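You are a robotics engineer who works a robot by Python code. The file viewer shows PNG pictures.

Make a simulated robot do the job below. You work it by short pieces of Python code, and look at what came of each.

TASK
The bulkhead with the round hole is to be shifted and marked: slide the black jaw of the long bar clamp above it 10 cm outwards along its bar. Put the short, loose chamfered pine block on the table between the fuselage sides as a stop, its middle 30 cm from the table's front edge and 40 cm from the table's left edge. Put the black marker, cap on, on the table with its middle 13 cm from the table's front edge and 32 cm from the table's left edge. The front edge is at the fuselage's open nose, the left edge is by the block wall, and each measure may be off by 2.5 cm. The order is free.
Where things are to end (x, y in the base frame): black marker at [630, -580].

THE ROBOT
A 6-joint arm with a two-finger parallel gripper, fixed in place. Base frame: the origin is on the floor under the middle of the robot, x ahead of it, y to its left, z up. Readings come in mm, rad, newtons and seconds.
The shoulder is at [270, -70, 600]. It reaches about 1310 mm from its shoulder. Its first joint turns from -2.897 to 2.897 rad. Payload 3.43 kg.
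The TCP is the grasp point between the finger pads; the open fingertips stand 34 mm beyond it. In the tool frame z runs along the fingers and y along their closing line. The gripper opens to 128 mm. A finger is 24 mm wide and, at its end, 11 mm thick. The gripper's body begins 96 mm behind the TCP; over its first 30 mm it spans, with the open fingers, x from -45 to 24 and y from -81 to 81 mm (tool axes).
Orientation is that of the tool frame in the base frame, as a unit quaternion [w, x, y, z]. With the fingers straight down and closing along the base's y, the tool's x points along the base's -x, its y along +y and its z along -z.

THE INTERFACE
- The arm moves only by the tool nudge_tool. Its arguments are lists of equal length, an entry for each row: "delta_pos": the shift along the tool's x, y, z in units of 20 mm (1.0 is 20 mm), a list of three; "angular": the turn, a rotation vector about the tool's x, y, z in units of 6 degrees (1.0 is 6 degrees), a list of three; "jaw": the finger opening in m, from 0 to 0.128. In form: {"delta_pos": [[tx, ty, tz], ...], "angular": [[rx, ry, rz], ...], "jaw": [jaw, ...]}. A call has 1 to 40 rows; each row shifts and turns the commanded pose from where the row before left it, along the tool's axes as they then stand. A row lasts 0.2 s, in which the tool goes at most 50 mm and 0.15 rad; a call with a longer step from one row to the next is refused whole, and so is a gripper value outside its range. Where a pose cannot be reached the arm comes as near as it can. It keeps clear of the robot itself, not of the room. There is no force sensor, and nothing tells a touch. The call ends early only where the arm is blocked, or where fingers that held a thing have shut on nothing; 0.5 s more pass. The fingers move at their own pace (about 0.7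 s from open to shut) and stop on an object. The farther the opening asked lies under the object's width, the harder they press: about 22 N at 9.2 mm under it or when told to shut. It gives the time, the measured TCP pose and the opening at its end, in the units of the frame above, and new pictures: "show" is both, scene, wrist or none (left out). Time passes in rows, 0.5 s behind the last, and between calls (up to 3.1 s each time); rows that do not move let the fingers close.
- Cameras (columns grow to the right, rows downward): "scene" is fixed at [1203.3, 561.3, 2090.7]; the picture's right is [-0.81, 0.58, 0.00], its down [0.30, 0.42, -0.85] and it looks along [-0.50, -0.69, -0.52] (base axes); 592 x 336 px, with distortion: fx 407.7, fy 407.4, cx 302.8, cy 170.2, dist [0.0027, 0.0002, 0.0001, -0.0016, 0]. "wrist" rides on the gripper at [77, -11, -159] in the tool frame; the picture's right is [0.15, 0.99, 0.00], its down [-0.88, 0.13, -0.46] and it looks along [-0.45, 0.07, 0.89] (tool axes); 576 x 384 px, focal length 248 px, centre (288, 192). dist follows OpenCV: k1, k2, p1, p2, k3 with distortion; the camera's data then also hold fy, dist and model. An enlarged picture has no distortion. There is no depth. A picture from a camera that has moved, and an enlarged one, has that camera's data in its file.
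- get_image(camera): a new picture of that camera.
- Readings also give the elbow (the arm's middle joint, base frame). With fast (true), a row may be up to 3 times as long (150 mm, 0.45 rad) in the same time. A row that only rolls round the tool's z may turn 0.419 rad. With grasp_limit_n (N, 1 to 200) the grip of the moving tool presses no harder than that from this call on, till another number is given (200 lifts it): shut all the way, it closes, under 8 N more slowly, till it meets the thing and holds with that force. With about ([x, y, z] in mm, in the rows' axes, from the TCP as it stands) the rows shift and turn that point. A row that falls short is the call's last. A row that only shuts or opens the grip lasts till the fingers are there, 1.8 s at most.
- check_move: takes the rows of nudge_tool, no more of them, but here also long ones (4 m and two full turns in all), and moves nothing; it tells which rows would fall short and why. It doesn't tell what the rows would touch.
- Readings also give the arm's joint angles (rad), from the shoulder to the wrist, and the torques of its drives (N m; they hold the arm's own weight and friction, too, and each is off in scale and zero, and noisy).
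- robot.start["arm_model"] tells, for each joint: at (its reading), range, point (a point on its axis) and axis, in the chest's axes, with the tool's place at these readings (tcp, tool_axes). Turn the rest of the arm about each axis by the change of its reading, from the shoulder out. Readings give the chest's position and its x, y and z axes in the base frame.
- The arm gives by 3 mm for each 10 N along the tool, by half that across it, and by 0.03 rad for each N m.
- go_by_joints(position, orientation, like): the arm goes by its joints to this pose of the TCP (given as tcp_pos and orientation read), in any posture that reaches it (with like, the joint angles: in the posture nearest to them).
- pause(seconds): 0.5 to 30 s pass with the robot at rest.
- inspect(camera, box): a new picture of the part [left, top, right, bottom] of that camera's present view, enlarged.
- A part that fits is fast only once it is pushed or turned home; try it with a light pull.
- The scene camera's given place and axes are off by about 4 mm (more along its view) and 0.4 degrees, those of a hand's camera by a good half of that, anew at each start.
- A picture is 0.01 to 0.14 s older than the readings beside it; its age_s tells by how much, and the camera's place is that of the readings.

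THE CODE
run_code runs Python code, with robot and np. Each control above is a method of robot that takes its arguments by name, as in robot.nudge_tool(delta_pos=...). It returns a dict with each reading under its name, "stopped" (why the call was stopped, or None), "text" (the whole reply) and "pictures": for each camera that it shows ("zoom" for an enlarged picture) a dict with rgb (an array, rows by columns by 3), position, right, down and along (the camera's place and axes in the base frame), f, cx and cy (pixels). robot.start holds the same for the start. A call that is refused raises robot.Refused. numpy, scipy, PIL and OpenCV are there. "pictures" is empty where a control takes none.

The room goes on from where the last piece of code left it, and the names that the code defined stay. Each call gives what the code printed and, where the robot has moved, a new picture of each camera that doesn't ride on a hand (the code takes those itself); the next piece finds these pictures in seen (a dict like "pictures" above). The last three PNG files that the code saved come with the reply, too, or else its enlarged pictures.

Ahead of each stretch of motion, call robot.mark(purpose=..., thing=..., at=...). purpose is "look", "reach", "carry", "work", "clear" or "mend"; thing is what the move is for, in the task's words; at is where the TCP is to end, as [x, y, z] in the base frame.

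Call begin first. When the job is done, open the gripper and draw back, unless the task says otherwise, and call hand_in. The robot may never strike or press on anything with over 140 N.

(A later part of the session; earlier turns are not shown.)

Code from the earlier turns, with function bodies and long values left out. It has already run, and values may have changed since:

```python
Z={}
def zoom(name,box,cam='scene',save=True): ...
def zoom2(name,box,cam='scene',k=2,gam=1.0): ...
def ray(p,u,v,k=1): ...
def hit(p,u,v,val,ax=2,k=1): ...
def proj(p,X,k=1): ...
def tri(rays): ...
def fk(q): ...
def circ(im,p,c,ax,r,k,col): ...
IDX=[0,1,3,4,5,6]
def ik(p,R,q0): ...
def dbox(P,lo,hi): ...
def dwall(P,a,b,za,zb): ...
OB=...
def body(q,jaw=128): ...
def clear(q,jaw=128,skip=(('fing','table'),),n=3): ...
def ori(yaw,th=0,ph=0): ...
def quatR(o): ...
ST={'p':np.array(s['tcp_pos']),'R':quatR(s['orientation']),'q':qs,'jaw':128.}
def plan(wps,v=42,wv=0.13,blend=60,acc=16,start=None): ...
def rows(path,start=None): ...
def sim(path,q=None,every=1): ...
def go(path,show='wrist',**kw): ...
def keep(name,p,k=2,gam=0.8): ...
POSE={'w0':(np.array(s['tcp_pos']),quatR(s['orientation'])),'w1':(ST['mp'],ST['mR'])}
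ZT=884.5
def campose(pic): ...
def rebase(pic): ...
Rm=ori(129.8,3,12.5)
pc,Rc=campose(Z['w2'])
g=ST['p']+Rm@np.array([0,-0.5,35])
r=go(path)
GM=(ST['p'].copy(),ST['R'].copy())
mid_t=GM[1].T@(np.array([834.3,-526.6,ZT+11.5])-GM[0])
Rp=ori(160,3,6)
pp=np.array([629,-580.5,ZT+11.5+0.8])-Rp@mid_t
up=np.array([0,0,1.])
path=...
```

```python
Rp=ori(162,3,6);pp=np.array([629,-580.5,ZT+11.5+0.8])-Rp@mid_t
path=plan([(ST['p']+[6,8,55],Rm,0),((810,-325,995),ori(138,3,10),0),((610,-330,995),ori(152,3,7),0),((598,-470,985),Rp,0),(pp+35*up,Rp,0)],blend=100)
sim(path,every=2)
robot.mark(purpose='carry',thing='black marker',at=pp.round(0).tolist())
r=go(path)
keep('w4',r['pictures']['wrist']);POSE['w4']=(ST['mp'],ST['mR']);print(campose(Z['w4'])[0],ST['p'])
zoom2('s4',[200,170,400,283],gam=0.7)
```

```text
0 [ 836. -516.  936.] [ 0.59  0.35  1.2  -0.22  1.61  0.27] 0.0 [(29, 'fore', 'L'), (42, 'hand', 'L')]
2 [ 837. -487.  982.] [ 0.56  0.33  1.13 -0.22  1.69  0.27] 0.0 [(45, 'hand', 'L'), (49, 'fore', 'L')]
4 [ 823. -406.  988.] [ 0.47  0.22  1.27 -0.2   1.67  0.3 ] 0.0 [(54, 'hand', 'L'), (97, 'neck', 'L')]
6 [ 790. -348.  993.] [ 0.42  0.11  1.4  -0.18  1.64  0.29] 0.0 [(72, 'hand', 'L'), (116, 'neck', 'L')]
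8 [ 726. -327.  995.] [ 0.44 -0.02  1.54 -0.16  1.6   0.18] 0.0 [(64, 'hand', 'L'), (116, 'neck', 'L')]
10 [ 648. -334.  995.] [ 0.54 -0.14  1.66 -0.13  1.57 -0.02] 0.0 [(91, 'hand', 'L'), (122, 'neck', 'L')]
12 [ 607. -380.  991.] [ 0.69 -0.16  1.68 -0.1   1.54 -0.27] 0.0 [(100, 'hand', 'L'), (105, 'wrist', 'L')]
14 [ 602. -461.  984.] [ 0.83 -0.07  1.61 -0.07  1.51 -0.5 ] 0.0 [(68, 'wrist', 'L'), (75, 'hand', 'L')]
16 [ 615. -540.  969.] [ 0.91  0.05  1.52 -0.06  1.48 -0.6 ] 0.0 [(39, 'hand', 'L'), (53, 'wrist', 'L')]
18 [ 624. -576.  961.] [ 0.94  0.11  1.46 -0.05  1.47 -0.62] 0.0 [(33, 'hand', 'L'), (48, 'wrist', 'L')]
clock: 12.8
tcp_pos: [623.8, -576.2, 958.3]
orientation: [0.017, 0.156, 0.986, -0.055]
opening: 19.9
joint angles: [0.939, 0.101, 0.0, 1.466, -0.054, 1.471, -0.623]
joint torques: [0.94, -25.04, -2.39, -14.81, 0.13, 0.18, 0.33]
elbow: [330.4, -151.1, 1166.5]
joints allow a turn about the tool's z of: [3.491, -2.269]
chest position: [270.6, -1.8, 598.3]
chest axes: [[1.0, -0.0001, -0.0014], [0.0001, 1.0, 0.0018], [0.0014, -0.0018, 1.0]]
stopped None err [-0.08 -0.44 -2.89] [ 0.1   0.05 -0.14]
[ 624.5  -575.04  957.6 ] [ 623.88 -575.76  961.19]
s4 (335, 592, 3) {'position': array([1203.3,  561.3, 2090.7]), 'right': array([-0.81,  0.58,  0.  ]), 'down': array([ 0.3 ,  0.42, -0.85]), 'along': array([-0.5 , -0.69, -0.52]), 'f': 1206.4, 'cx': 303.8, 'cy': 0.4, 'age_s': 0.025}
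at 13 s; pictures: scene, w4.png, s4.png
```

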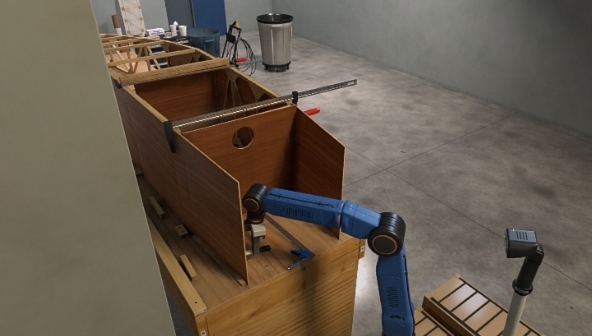

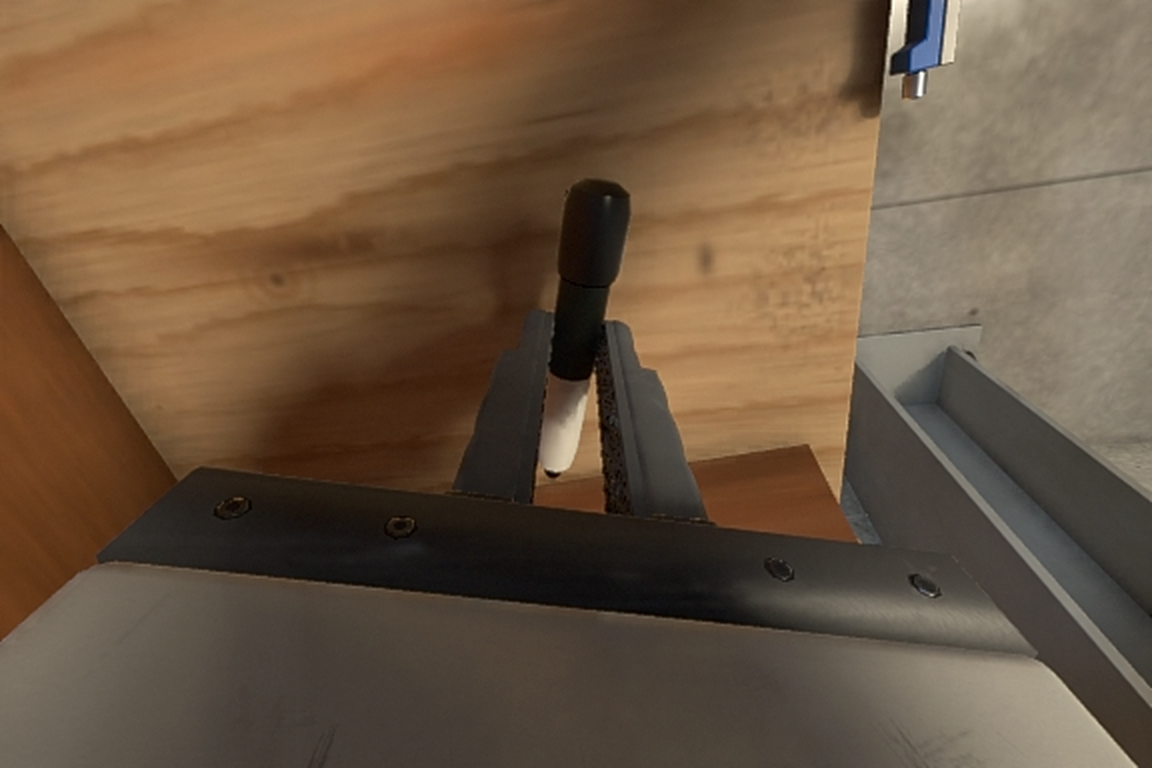

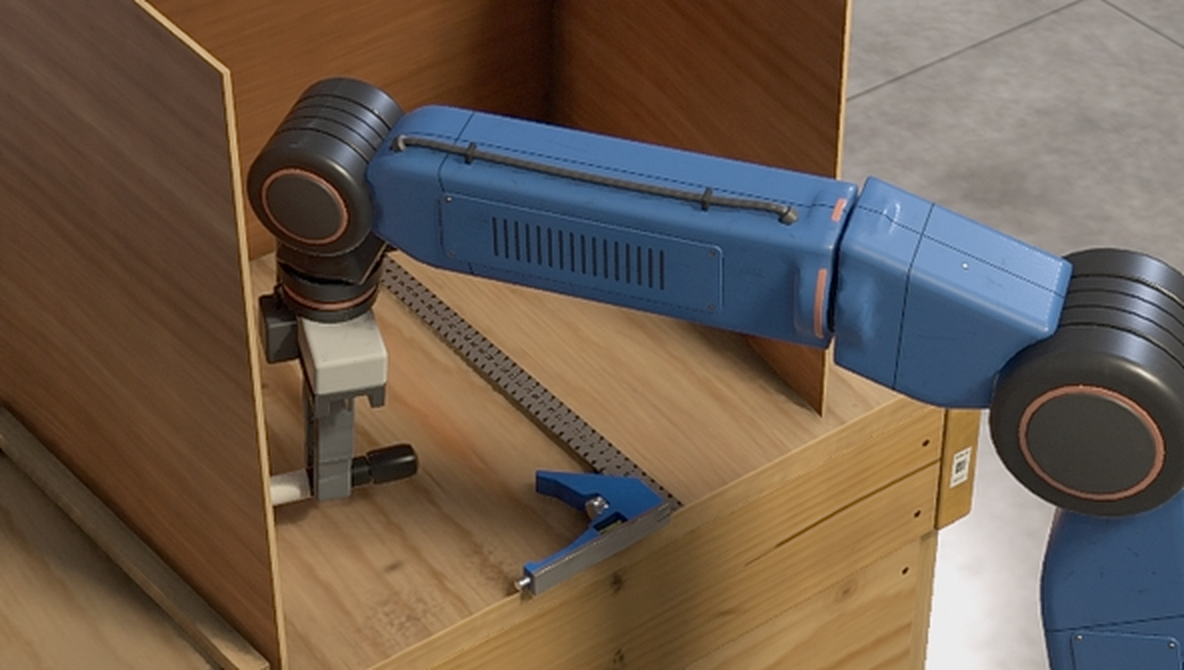

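```python
print('front edge',hit(Z['w4'],878,120,ZT,k=2),hit(Z['w4'],843,490,ZT,k=2),'panel',hit(Z['w4'],809,445,ZT,k=2),'bulk',hit(Z['w4'],0,223,ZT,k=2),hit(Z['w4'],178,478,ZT,k=2))
g=ST['p']-32.5*up
path=plan([(g,Rp,0)],v=18,acc=9)+[(g,Rp,0),(g,Rp,0),(g,Rp,28),(g,Rp,38)]
r=go(path)
keep('w5',r['pictures']['wrist']);POSE['w5']=(ST['mp'],ST['mR']);print(campose(Z['w5'])[0],ST['p'])
```

```text
front edge [ 564.2  -454.08  884.5 ] [ 749.59 -451.95  884.5 ] panel [ 716.99 -471.49  884.5 ] bulk [ 542.39 -871.59  884.5 ] [ 709.88 -869.83  884.5 ]
clock: 15.1
tcp_pos: [623.5, -576.6, 928.7]
orientation: [0.015, 0.156, 0.986, -0.054]
opening: 37.8
joint angles: [0.941, 0.099, 0.0, 1.529, -0.054, 1.412, -0.621]
joint torques: [0.07, -24.83, -0.19, -15.23, 0.02, 0.13, 0.26]
elbow: [334.2, -151.3, 1167.6]
joints allow a turn about the tool's z of: [3.491, -2.269]
chest position: [270.6, -1.8, 598.3]
chest axes: [[1.0, 0.0, -0.0014], [0.0, 1.0, 0.0019], [0.0014, -0.0019, 1.0]]
stopped None err [-0.38 -0.84  0.01] [ 0.25  0.26 -0.15]
[ 623.32 -575.95  928.36] [ 623.88 -575.76  928.69]
at 15 s; pictures: scene, w5.png
```

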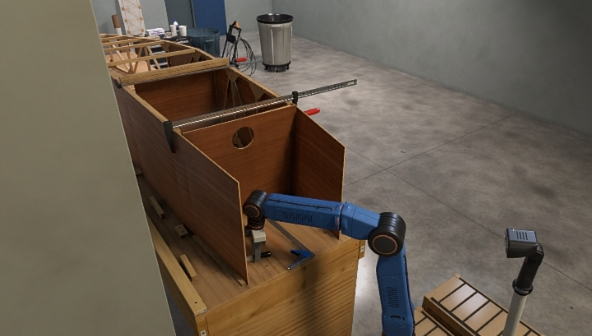

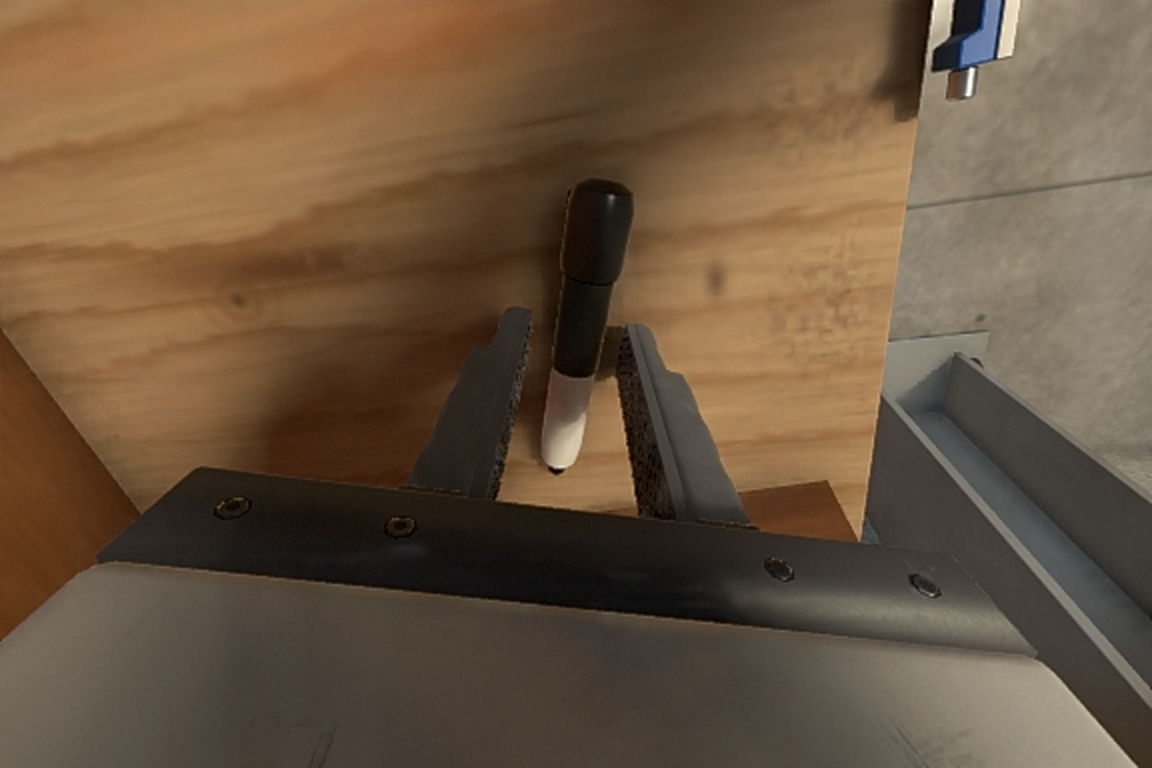

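```python
a=hit(Z['w5'],604,186,ZT+12.5,k=2);b=hit(Z['w5'],556,472,ZT+10,k=2);print('marker',a,b,(a+b)/2)
Rb=ori(86.9,48,0)
tipb=np.array([873.5,-692,ZT+12]);gb=tipb-34*Rb[:,2]
preb=gb-70*Rb[:,2]+25*up
path=plan([(ST['p']+[-3,3,55],Rp,38),((590,-460,995),ori(152,6,4),38),((610,-335,1000),ori(128,16,2),38),((850,-335,1005),ori(98,36,0),34),((882,-480,1005),Rb,28),(preb,Rb,28)],blend=100)
q=sim(path)
print(gb,clear(ik(gb,Rb,q)[0],28,skip=()))
print(robot.check_move(**rows(path))['text'])
```

```text
marker [ 565.83 -559.42  897.  ] [ 692.32 -601.4   894.5 ] [ 629.07 -580.41  895.75]
0 [ 623. -575.  939.] [ 0.94  0.1   1.51 -0.05  1.43 -0.62] 0.0 [(34, 'hand', 'L'), (49, 'wrist', 'L')]
1 [ 622. -573.  965.] [ 0.94  0.1   1.46 -0.05  1.48 -0.62] 0.0 [(35, 'hand', 'L'), (50, 'wrist', 'L')]
2 [ 615. -551.  986.] [ 0.93  0.06  1.46 -0.05  1.51 -0.58] 0.0 [(38, 'hand', 'L'), (56, 'wrist', 'L')]
3 [ 604. -513.  990.] [ 0.91 -0.    1.53 -0.04  1.5  -0.5 ] 0.0 [(52, 'hand', 'L'), (66, 'wrist', 'L')]
4 [ 597. -475.  993.] [ 0.88 -0.07  1.59 -0.03  1.49 -0.4 ] 0.0 [(72, 'hand', 'L'), (79, 'wrist', 'L')]
5 [ 595. -438.  996.] [ 0.83 -0.13  1.65 -0.03  1.47 -0.26] 0.0 [(91, 'hand', 'L'), (98, 'neck', 'L')]
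6 [ 599. -403.  997.] [ 0.77 -0.19  1.7  -0.05  1.44 -0.09] 0.0 [(109, 'hand', 'L'), (116, 'neck', 'L')]
7 [ 608. -371.  999.] [ 0.68 -0.23  1.74 -0.08  1.4   0.11] 0.0 [(127, 'hand', 'L'), (129, 'fing', 'L')]
8 [ 627. -349. 1000.] [ 0.59 -0.24  1.75 -0.13  1.37  0.31] 0.0 [(131, 'fing', 'L'), (136, 'hand', 'L')]
9 [ 656. -338. 1001.] [ 0.5  -0.23  1.75 -0.2   1.34  0.51] 0.0 [(123, 'fing', 'L'), (135, 'hand', 'L')]
10 [ 693. -335. 1002.] [ 0.42 -0.18  1.72 -0.29  1.32  0.69] 0.0 [(107, 'fing', 'L'), (127, 'hand', 'L')]
11 [ 734. -335. 1003.] [ 0.35 -0.13  1.68 -0.37  1.31  0.86] 0.0 [(98, 'fing', 'L'), (121, 'hand', 'L')]
12 [ 774. -335. 1003.] [ 0.3  -0.06  1.63 -0.46  1.31  1.02] 0.0 [(103, 'fing', 'L'), (121, 'hand', 'L')]
13 [ 811. -340. 1004.] [ 0.26  0.    1.57 -0.53  1.33  1.16] 0.0 [(115, 'fing', 'L'), (126, 'hand', 'L')]
14 [ 838. -356. 1005.] [ 0.25  0.06  1.52 -0.6   1.34  1.25] 0.0 [(121, 'fing', 'L'), (126, 'hand', 'L')]
15 [ 858. -382. 1005.] [ 0.26  0.11  1.48 -0.67  1.34  1.31] 0.0 [(118, 'hand', 'L'), (122, 'fing', 'L')]
16 [ 868. -419. 1005.] [ 0.29  0.16  1.44 -0.73  1.34  1.35] 0.0 [(102, 'hand', 'L'), (120, 'fing', 'L')]
17 [ 875. -458. 1004.] [ 0.33  0.2   1.41 -0.78  1.32  1.37] 0.0 [(87, 'hand', 'L'), (122, 'fing', 'L')]
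18 [ 879. -498. 1002.] [ 0.38  0.23  1.38 -0.8   1.3   1.37] 0.0 [(78, 'hand', 'L'), (121, 'fing', 'L')]
19 [ 880. -538.  999.] [ 0.43  0.26  1.34 -0.81  1.27  1.34] 0.0 [(74, 'hand', 'L'), (118, 'fing', 'L')]
20 [ 879. -578.  995.] [ 0.48  0.3   1.31 -0.8   1.24  1.3 ] 0.0 [(69, 'hand', 'L'), (95, 'fore', 'L')]
21 [ 878. -604.  992.] [ 0.51  0.32  1.28 -0.79  1.22  1.27] 0.0 [(65, 'hand', 'L'), (75, 'fore', 'L')]
22 [ 878. -615.  991.] [ 0.53  0.33  1.27 -0.79  1.21  1.26] 0.0 [(64, 'hand', 'L'), (67, 'fore', 'L')]
[ 874.87 -666.77  919.25] [(3, 'fing', 'table'), (30, 'fore', 'L'), (52, 'cam', 'table')]
every row is in reach
at 15 s; pictures: scene
```

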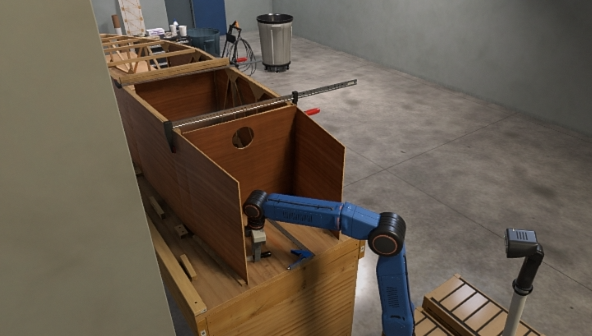

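```python
path=plan([(ST['p']+[-3,3,55],Rp,38),((602,-470,995),ori(150,8,4),38),((620,-368,1000),ori(126,20,2),38),((850,-368,1005),ori(96,40,0),34),((882,-490,1003),Rb,28),(preb,Rb,28)],blend=100)
q=ST['q'];worst=[]
for a,b,c in path:
    q,e=ik(a,b,q);worst.append(clear(q,c,n=1)[0][0])
print(worst)
assert min(worst)>30
robot.mark(purpose='reach',thing='short chamfered pine block',at=gb.round(0).tolist())
r=go(path+[path[-1]])
keep('w6',robot.get_image(camera='wrist')['pictures']['wrist']);POSE['w6']=(ST['mp'],ST['mR']);print(campose(r['pictures']['wrist'])[0],campose(Z['w6'])[0],ST['p'])
zoom2('w6a',[200,70,380,190],cam='wrist',gam=0.65)
zoom2('s6',[140,210,320,312],gam=0.7)
```

```text
[34, 35, 37, 50, 68, 84, 97, 100, 94, 80, 65, 70, 90, 105, 100, 86, 77, 75, 69, 65, 64]
clock: 20.0
tcp_pos: [874.7, -617.9, 991.9]
orientation: [0.278, 0.663, 0.629, -0.296]
opening: 28.4
joint angles: [0.529, 0.321, 0.0, 1.272, -0.785, 1.208, 1.255]
joint torques: [0.63, -36.19, -1.62, -15.32, -0.95, 0.13, 0.2]
elbow: [462.2, -181.4, 1129.7]
joints allow a turn about the tool's z of: [1.745, -4.189]
chest position: [270.9, -1.9, 598.2]
chest axes: [[1.0, -0.0002, -0.0018], [0.0002, 1.0, 0.0018], [0.0018, -0.0018, 1.0]]
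stopped None err [-2.98 -3.07  0.81] [ 0.1   0.21 -0.01]
[ 876.15 -614.74  991.23] [ 876.15 -614.74  991.23] [ 877.68 -614.83  991.09]
w6a (384, 576, 3) {'position': array([ 874.3, -444.8, 1040.7]), 'right': array([ 0.99,  0.04, -0.11]), 'down': array([ 0.12, -0.26,  0.96]), 'along': array([ 0.01, -0.97, -0.26]), 'f': 792.1, 'cx': 281.6, 'cy': 390.4, 'age_s': 0.035}
s6 (335, 592, 3) {'position': array([1203.3,  561.3, 2090.7]), 'right': array([-0.81,  0.58,  0.  ]), 'down': array([ 0.3 ,  0.42, -0.85]), 'along': array([-0.5 , -0.69, -0.52]), 'f': 1336.5, 'cx': 533.8, 'cy': -130.5, 'age_s': 0.037}
at 20 s; pictures: scene, w6.png, w6a.png, s6.png
```

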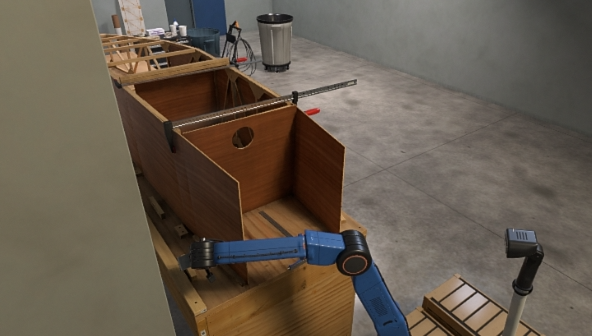

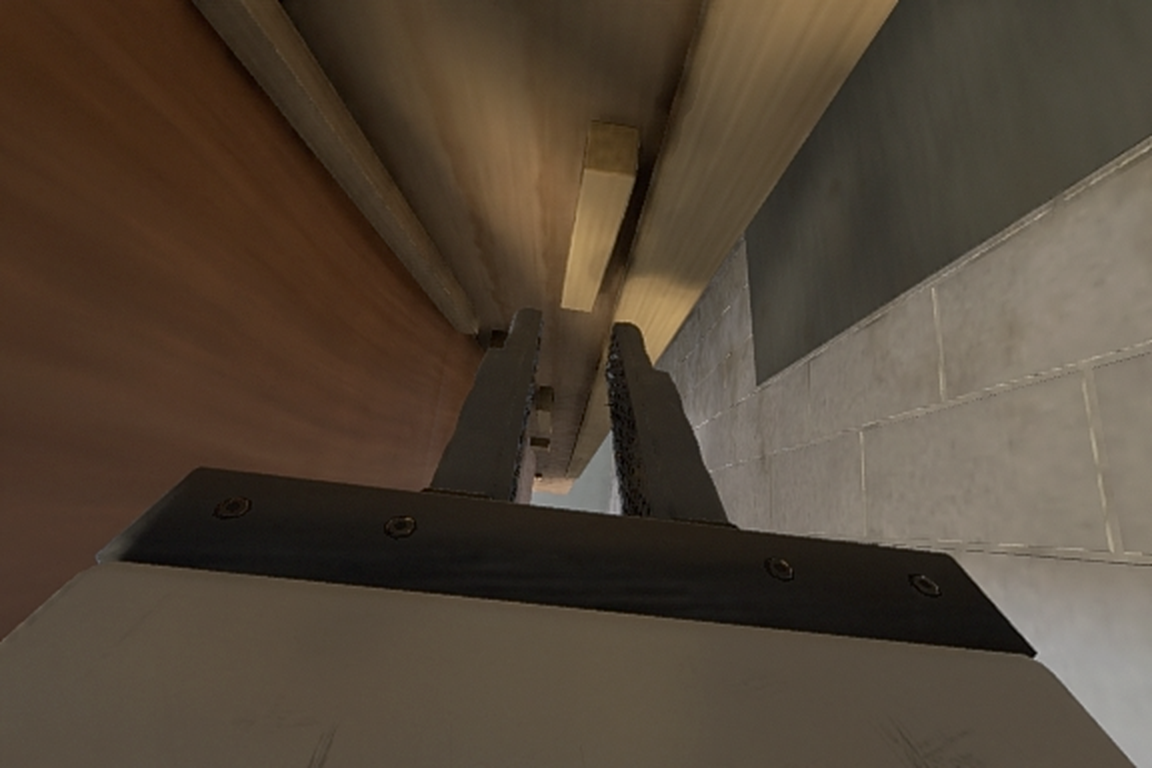

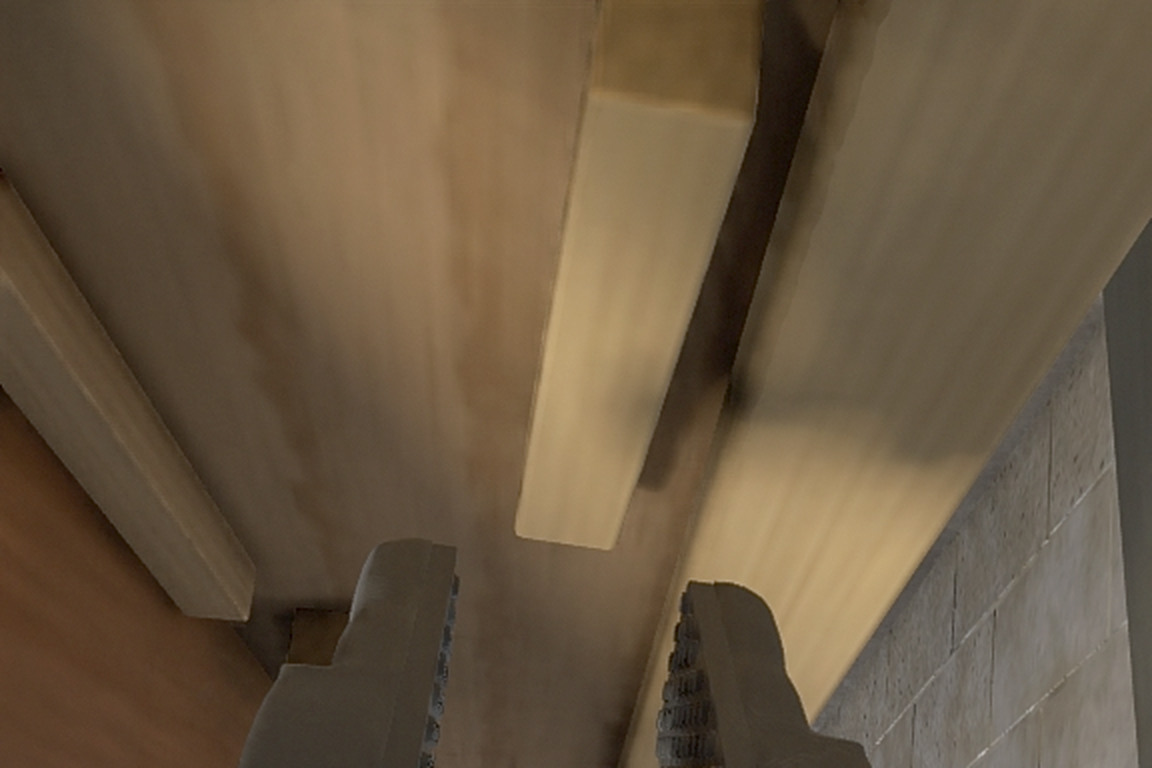

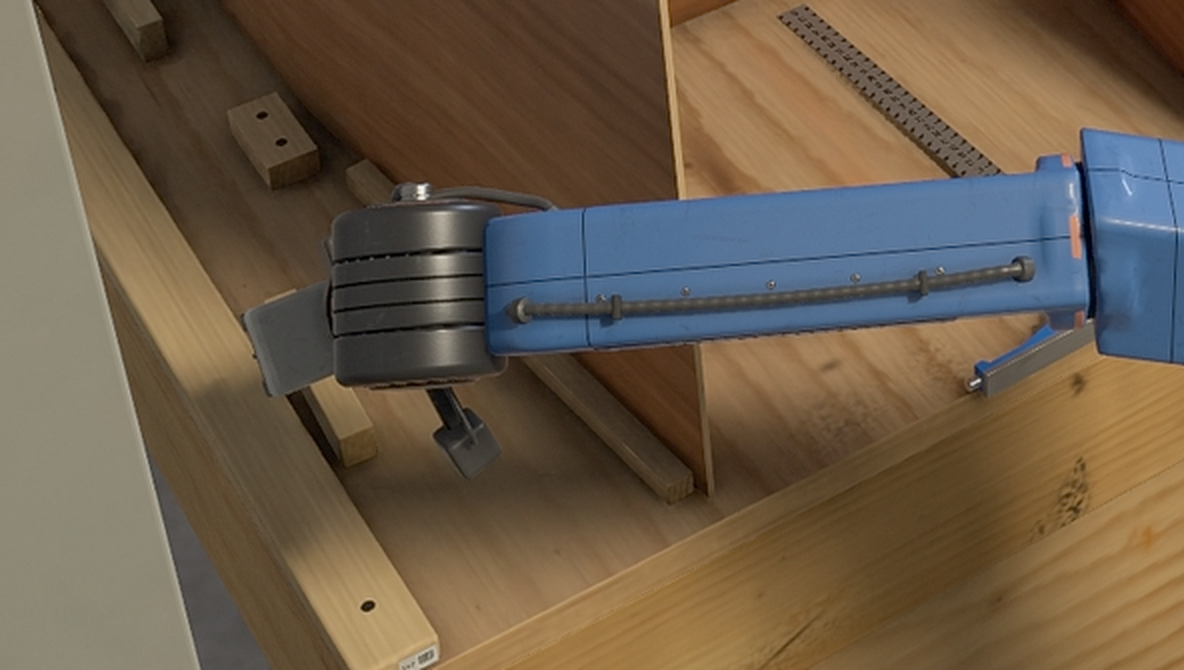

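```python
pc,Rc=campose(Z['w6'])
A=Z['w6a']
for zt in (882.5,884.5):
    top=[hit(A,*uv,zt+25,k=2) for uv in [(588,90),(755,118),(514,537),(615,551)]]
    print(zt,'top',top,'mid',np.mean(top,0))
    print('  bottom',hit(Z['w6'],591,121,zt,k=2),hit(Z['w6'],639,128,zt,k=2))
    print('  rail foot',[hit(A,*uv,zt,k=2) for uv in [(837,0),(780,200),(733,372),(622,760)]])
    print('  rail outer',[hit(A,*uv,zt+19,k=2) for uv in [(1151,218),(815,722)]])
for uv in [(456,547),(689,582),(372,552),(768,605),(352,600),(785,665)]:
    o,d=ray(A,*uv,2);o=Rc.T@(o-pc);d=Rc.T@d
    print(uv,'z34',o+d*(34-o[2])/d[2],'x9',o+d*(9-o[0])/d[0])
zoom2('r1',[305,190,385,235],gam=0.7)
zoom2('w6b',[252,45,348,109],cam='wrist',gam=0.6)
zoom2('w6c',[225,180,321,244],cam='wrist',gam=0.55)
```

```text
882.5 top [array([ 869.81, -611.24,  907.5 ]), array([ 890.8 , -612.48,  907.5 ]), array([ 862.6 , -748.87,  907.5 ]), array([ 883.75, -749.71,  907.5 ])] mid [ 876.74 -680.57  907.5 ]
  bottom [ 870.1  -613.44  882.5 ] [ 890.15 -613.9   882.5 ]
  rail foot [array([ 900.81, -619.04,  882.5 ]), array([ 900.88, -662.31,  882.5 ]), array([ 901.36, -716.03,  882.5 ]), array([ 902.03, -989.93,  882.5 ])]
  rail outer [array([ 947.69, -630.04,  901.5 ]), array([ 948.01, -863.64,  901.5 ])]
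884.5 top [array([ 869.88, -608.74,  909.5 ]), array([ 890.55, -609.97,  909.5 ]), array([ 862.78, -744.3 ,  909.5 ]), array([ 883.6 , -745.13,  909.5 ])] mid [ 876.7  -677.03  909.5 ]
  bottom [ 870.15 -611.31  884.5 ] [ 889.94 -611.76  884.5 ]
  rail foot [array([ 900.47, -616.84,  884.5 ]), array([ 900.55, -659.56,  884.5 ]), array([ 901.01, -712.61,  884.5 ]), array([ 901.68, -983.03,  884.5 ])]
  rail outer [array([ 946.64, -627.37,  903.5 ]), array([ 946.95, -857.62,  903.5 ])]
(456, 547) z34 [ 10.25 -15.14  34.  ] x9 [  9.   -15.22  37.6 ]
(689, 582) z34 [ 9.9  15.05 34.  ] x9 [ 9.  15.4 36.6]
(372, 552) z34 [  8.04 -25.66  34.  ] x9 [  9.   -25.45  31.3 ]
(768, 605) z34 [ 8.29 25.74 34.  ] x9 [ 9.   25.35 32.  ]
(352, 600) z34 [  1.19 -27.63  34.  ] x9 [  9.   -25.92  14.11]
(785, 665) z34 [ 0.36 29.66 34.  ] x9 [ 9.   25.07 12.23]
r1 (335, 592, 3) {'position': array([1203.3,  561.3, 2090.7]), 'right': array([-0.81,  0.58,  0.  ]), 'down': array([ 0.3 ,  0.42, -0.85]), 'along': array([-0.5 , -0.69, -0.52]), 'f': 3015.2, 'cx': -16.5, 'cy': -145.8, 'age_s': 0.037}
w6b (384, 576, 3) {'position': array([ 874.3, -444.8, 1040.7]), 'right': array([ 0.99,  0.04, -0.11]), 'down': array([ 0.12, -0.26,  0.96]), 'along': array([ 0.01, -0.97, -0.26]), 'f': 1485.2, 'cx': 216.0, 'cy': 882.0, 'age_s': 0.035}
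w6c (384, 576, 3) {'position': array([ 874.3, -444.8, 1040.7]), 'right': array([ 0.99,  0.04, -0.11]), 'down': array([ 0.12, -0.26,  0.96]), 'along': array([ 0.01, -0.97, -0.26]), 'f': 1485.2, 'cx': 378.0, 'cy': 72.0, 'age_s': 0.035}
at 20 s; pictures: r1.png, w6b.png, w6c.png
```

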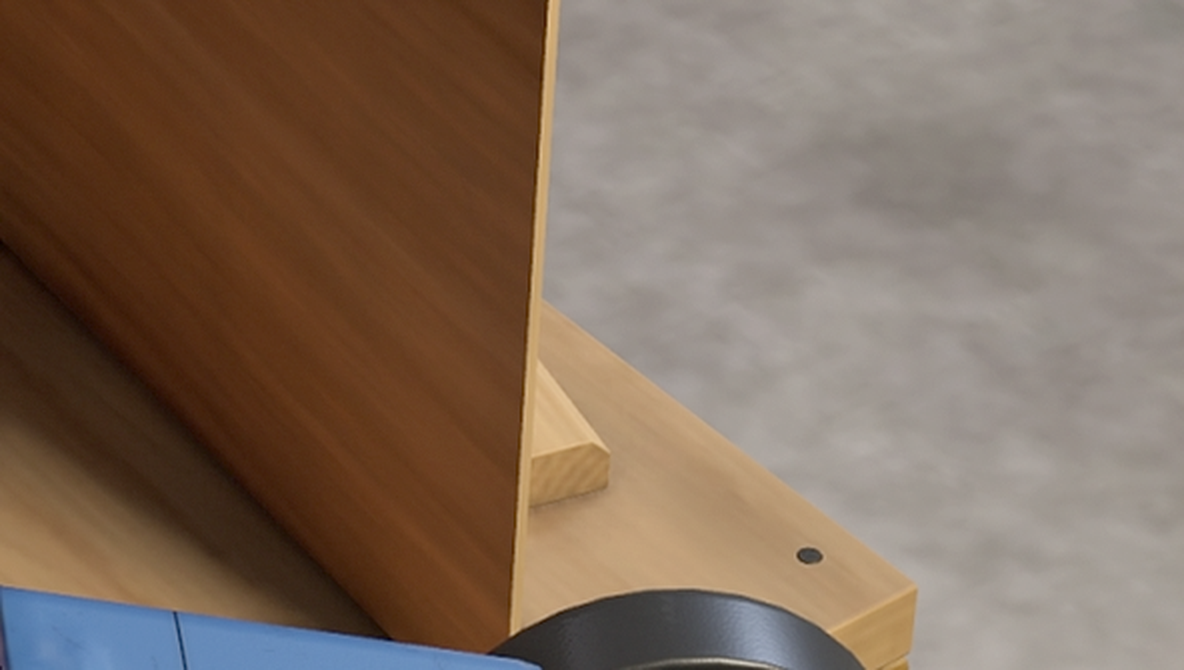

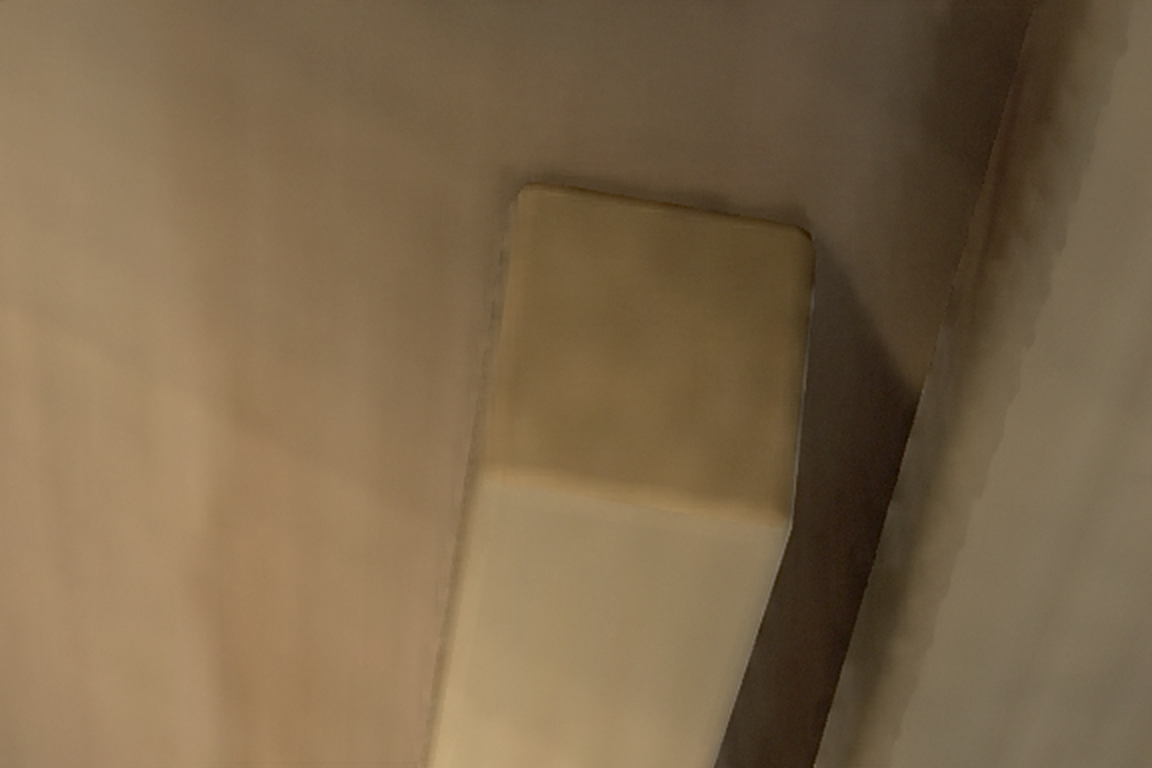

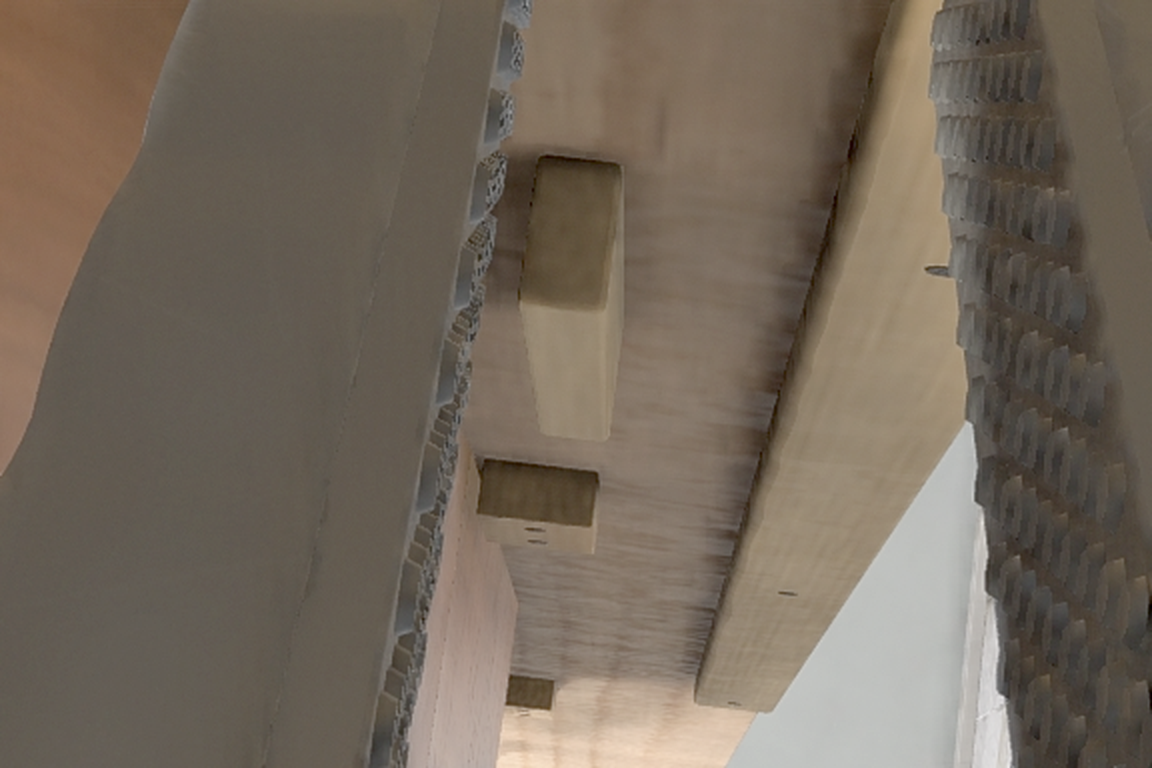

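```python
zoom2('r2',[328,208,368,230],gam=0.8)
A=Z['r1']
b0=hit(A,608,487,ZT,k=2);b1=hit(A,531,505,ZT,k=2);print(b0,b1)
for uv in [(609,455),(590,443),(533,457)]:
    print(uv,hit(A,*uv,b0[1],ax=1,k=2))
h1=hit(A,609,455,b0[1],ax=1,k=2)[2]
print('long edge',hit(A,609,455,h1,k=2),hit(A,539,360,h1,k=2))
print('table corner',hit(A,917,587,ZT,k=2),hit(A,543,300,ZT,k=2))
```

```text
r2 (335, 592, 3) {'position': array([1203.3,  561.3, 2090.7]), 'right': array([-0.81,  0.58,  0.  ]), 'down': array([ 0.3 ,  0.42, -0.85]), 'along': array([-0.5 , -0.69, -0.52]), 'f': 6030.4, 'cx': -373.3, 'cy': -554.9, 'age_s': 0.037}
[ 159.73 -538.87  884.5 ] [ 185.37 -546.26  884.5 ]
(609, 455) [ 160.27 -538.87  897.6 ]
(590, 443) [ 168.79 -538.87  906.34]
(533, 457) [ 192.58 -538.87  911.82]
long edge [ 160.27 -538.87  897.6 ] [ 146.38 -589.16  897.6 ]
table corner [ 114.38 -445.62  884.5 ] [ 112.64 -625.75  884.5 ]
at 20 s; pictures: r2.png
```

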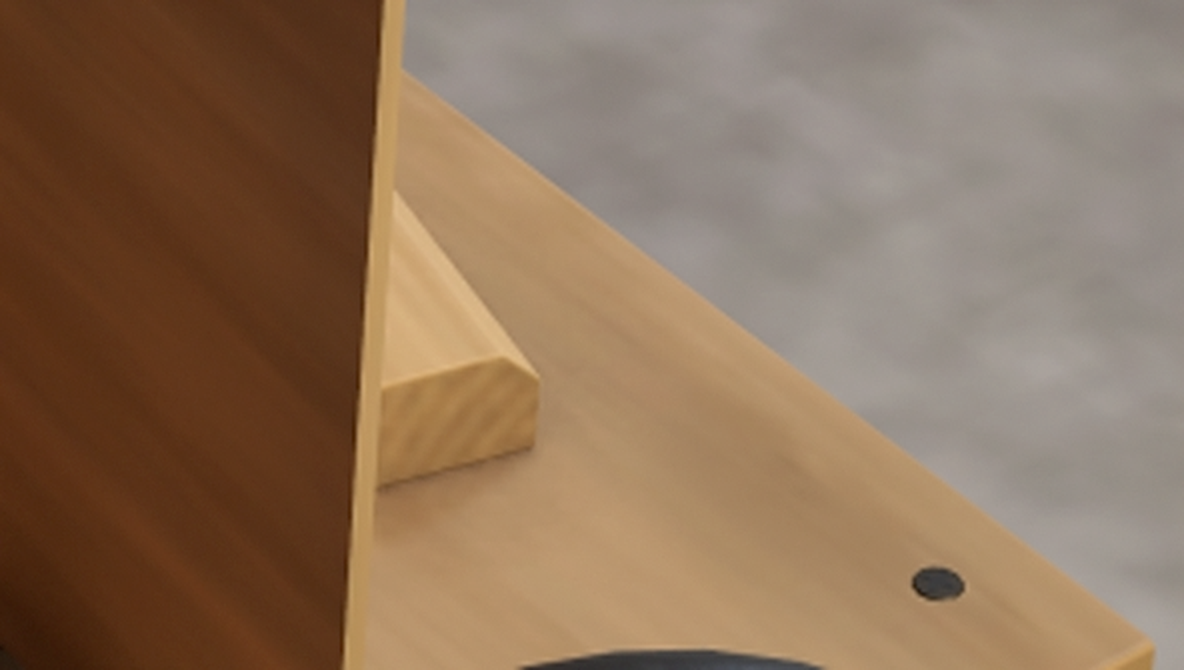

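```python
OB['R']=lambda P:np.minimum(dwall(P,(264,-469),(215,-878),1360,1380),dwall(P,(215,-878),(195,-1400),1380,1380))
OB['bulk']=lambda P:dwall(P,(215,-873),(767,-873),1385,1385)
Rv=ori(85,25,-8);pv=np.array([155,-430,1020.])
path=plan([((870,-350,1020),ori(90,32,0),60),((170,-340,1025),ori(86,20,-6),110),(pv,Rv,110)],v=46,blend=120)
q=sim(path)
print(robot.check_move(**rows(path))['text'])
```

```text
0 [ 877. -604.  992.] [ 0.52  0.32  1.28 -0.78  1.22  1.26] 0.0 [(64, 'hand', 'L'), (73, 'fore', 'L')]
1 [ 877. -578.  995.] [ 0.49  0.3   1.29 -0.75  1.25  1.26] 0.0 [(66, 'hand', 'L'), (88, 'fore', 'L')]
2 [ 875. -536. 1000.] [ 0.45  0.26  1.31 -0.71  1.29  1.27] 0.0 [(68, 'hand', 'L'), (109, 'fing', 'L')]
3 [ 874. -491. 1005.] [ 0.4   0.23  1.33 -0.67  1.34  1.27] 0.0 [(71, 'hand', 'L'), (110, 'fing', 'L')]
4 [ 872. -447. 1009.] [ 0.35  0.2   1.34 -0.63  1.39  1.29] 0.0 [(82, 'hand', 'L'), (110, 'fing', 'L')]
5 [ 862. -411. 1013.] [ 0.32  0.17  1.37 -0.59  1.42  1.3 ] 0.0 [(97, 'hand', 'L'), (104, 'fing', 'L')]
6 [ 844. -383. 1017.] [ 0.3   0.13  1.41 -0.56  1.44  1.31] 0.0 [(98, 'fing', 'L'), (109, 'hand', 'L')]
7 [ 819. -363. 1019.] [ 0.29  0.07  1.46 -0.54  1.45  1.32] 0.0 [(94, 'fing', 'L'), (119, 'hand', 'L')]
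8 [ 784. -352. 1020.] [ 0.29  0.01  1.52 -0.51  1.45  1.31] 0.0 [(91, 'fing', 'L'), (127, 'hand', 'L')]
9 [ 742. -348. 1021.] [ 0.32 -0.06  1.59 -0.49  1.44  1.29] 0.0 [(94, 'fing', 'L'), (129, 'hand', 'L')]
10 [ 697. -348. 1021.] [ 0.35 -0.14  1.66 -0.47  1.43  1.26] 0.0 [(94, 'fing', 'L'), (128, 'hand', 'L')]
11 [ 652. -347. 1022.] [ 0.4  -0.21  1.72 -0.45  1.42  1.22] 0.0 [(96, 'fing', 'L'), (126, 'hand', 'L')]
12 [ 608. -346. 1022.] [ 0.45 -0.28  1.77 -0.42  1.41  1.17] 0.0 [(113, 'fing', 'L'), (130, 'hand', 'L')]
13 [ 563. -346. 1022.] [ 0.52 -0.35  1.82 -0.39  1.41  1.1 ] 0.0 [(142, 'fing', 'L'), (149, 'hand', 'L')]
14 [ 518. -345. 1023.] [ 0.6  -0.41  1.85 -0.35  1.41  1.02] 0.0 [(177, 'fing', 'L'), (177, 'hand', 'L')]
15 [ 473. -344. 1023.] [ 0.71 -0.47  1.89 -0.31  1.4   0.91] 0.0 [(175, 'hand', 'R'), (183, 'fing', 'R')]
16 [ 428. -344. 1023.] [ 0.86 -0.52  1.91 -0.25  1.4   0.77] 0.0 [(147, 'fing', 'R'), (147, 'hand', 'R')]
17 [ 383. -343. 1023.] [ 1.04 -0.56  1.92 -0.17  1.39  0.59] 0.0 [(119, 'fing', 'R'), (129, 'hand', 'R')]
18 [ 338. -342. 1024.] [ 1.27 -0.59  1.93 -0.07  1.4   0.37] 0.0 [(104, 'fing', 'R'), (124, 'hand', 'R')]
19 [ 293. -342. 1024.] [ 1.52 -0.6   1.93  0.04  1.42  0.12] 0.0 [(106, 'fing', 'R'), (121, 'hand', 'R')]
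20 [ 248. -341. 1024.] [ 1.78 -0.59  1.92  0.14  1.45 -0.12] 0.0 [(106, 'fing', 'R'), (118, 'hand', 'R')]
21 [ 204. -341. 1025.] [ 2.   -0.56  1.91  0.21  1.48 -0.33] 0.0 [(98, 'fing', 'R'), (113, 'hand', 'R')]
22 [ 173. -358. 1024.] [ 2.1  -0.51  1.89  0.26  1.47 -0.42] 0.0 [(84, 'fing', 'R'), (99, 'hand', 'R')]
23 [ 161. -393. 1022.] [ 2.09 -0.46  1.88  0.28  1.41 -0.42] 0.0 [(57, 'fing', 'R'), (74, 'hand', 'R')]
24 [ 157. -419. 1021.] [ 2.07 -0.43  1.87  0.29  1.36 -0.4 ] 0.0 [(43, 'fing', 'R'), (58, 'hand', 'R')]
25 [ 155. -430. 1020.] [ 2.07 -0.42  1.86  0.3   1.34 -0.39] 0.0 [(41, 'fing', 'R'), (53, 'hand', 'R')]
would fall short: row 18, 19, 20, 21, 22, 23 (row 18: the arm would meet the robot's body; short by 20.0 mm and 0.0 rad; another posture of the arm reaches the last pose)
at 20 s; pictures: scene
```

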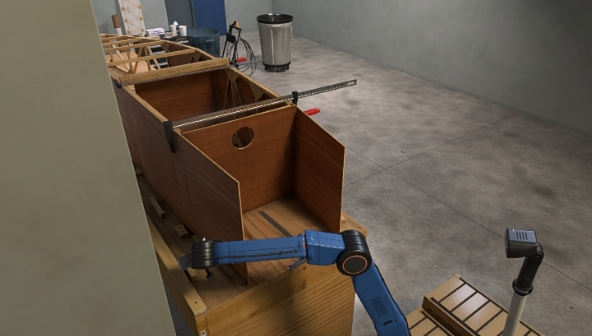

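```python
def summ(path,q=None):
    q=ST['q'] if q is None else q;W=[];Q=[];E=[]
    for a,b,c in path:
        q,e=ik(a,b,q);W.append(clear(q,c,n=1)[0]);Q.append(q);E.append(e)
    Q=np.array(Q)
    return dict(n=len(path),worst=sorted(W)[0],j2=round(Q[:,1].min(),2),dq=np.abs(np.diff(Q,axis=0)).max(0)[IDX],e=round(max(E),1))
for y,z,th in [(-360,1020,10),(-360,1020,5),(-360,1020,0),(-360,980,5),(-375,1000,10)]:
    path=plan([((870,-360,1010),ori(90,30,0),60),((400,y,z),ori(90,th,0),90),((190,y,z),ori(88,th,-6),100),(pv,Rv,110)],v=46,blend=120)
    print(y,z,th,summ(path),robot.check_move(**rows(path))['text'])
```

```text
-360 1020 10 {'n': 25, 'worst': (40, 'fing', 'R'), 'j2': np.float64(-0.48), 'dq': array([0.21, 0.07, 0.06, 0.06, 0.1 , 0.19]), 'e': 0.0} every row is in reach
-360 1020 5 {'n': 26, 'worst': (40, 'fing', 'R'), 'j2': np.float64(-0.44), 'dq': array([0.19, 0.07, 0.06, 0.06, 0.11, 0.17]), 'e': 0.0} every row is in reach
-360 1020 0 {'n': 27, 'worst': (41, 'fing', 'R'), 'j2': np.float64(-0.42), 'dq': array([0.17, 0.06, 0.06, 0.05, 0.11, 0.16]), 'e': 0.0} every row is in reach
-360 980 5 {'n': 26, 'worst': (40, 'fing', 'R'), 'j2': np.float64(-0.46), 'dq': array([0.19, 0.07, 0.07, 0.06, 0.09, 0.18]), 'e': 0.0} every row is in reach
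-375 1000 10 {'n': 25, 'worst': (40, 'fing', 'R'), 'j2': np.float64(-0.46), 'dq': array([0.19, 0.07, 0.07, 0.06, 0.08, 0.18]), 'e': 0.0} every row is in reach
at 20 s; pictures: scene
```

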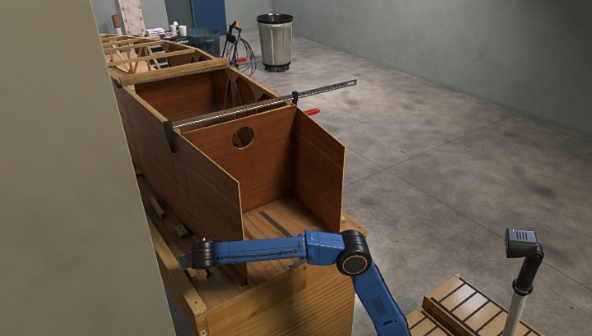

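```python
Rv=ori(82,22,-10)
path=plan([((870,-365,1010),ori(90,30,0),60),((400,-365,1020),ori(90,9,0),85),((190,-365,1020),ori(86,9,-6),95),(pv,Rv,100)],v=46,blend=120)
print(summ(path));c=robot.check_move(**rows(path))['text'];print(c);assert 'every row' in c
robot.mark(purpose='reach',thing='short chamfered pine block',at=[170,-575,920])
r=go(path+[path[-1]])
keep('w7',r['pictures']['wrist']);POSE['w7']=(ST['mp'],ST['mR']);print(campose(Z['w7'])[0],ST['p'])
zoom2('w7a',[190,120,385,250],cam='wrist',gam=0.8)
```

```text
{'n': 25, 'worst': (45, 'fing', 'R'), 'j2': np.float64(-0.46), 'dq': array([0.2 , 0.07, 0.06, 0.06, 0.09, 0.17]), 'e': 0.0}
every row is in reach
clock: 26.2
tcp_pos: [154.4, -428.9, 1019.7]
orientation: [0.188, 0.749, 0.629, -0.086]
opening: 98.3
joint angles: [2.073, -0.398, 0.0, 1.843, 0.291, 1.396, -0.335]
joint torques: [0.89, 0.32, -1.68, -15.24, 0.65, -0.13, 0.14]
elbow: [357.1, 87.2, 1143.9]
joints allow a turn about the tool's z of: [3.316, -2.618]
chest position: [270.5, -0.0, 598.1]
chest axes: [[1.0, 0.0, -0.0011], [0.0, 1.0, 0.0007], [0.0011, -0.0007, 1.0]]
stopped None err [-0.6  1.1 -0.3] [ 0.21 -0.02  0.01]
[ 154.97 -428.03 1019.86] [ 155. -430. 1020.]
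w7a (384, 576, 3) {'position': array([ 141.9, -294.4, 1135.2]), 'right': array([ 0.99, -0.  ,  0.12]), 'down': array([-0.09, -0.64,  0.76]), 'along': array([ 0.07, -0.77, -0.64]), 'f': 731.2, 'cx': 289.5, 'cy': 212.7, 'age_s': 0.019}
at 26 s; pictures: scene, w7.png, w7a.png
```

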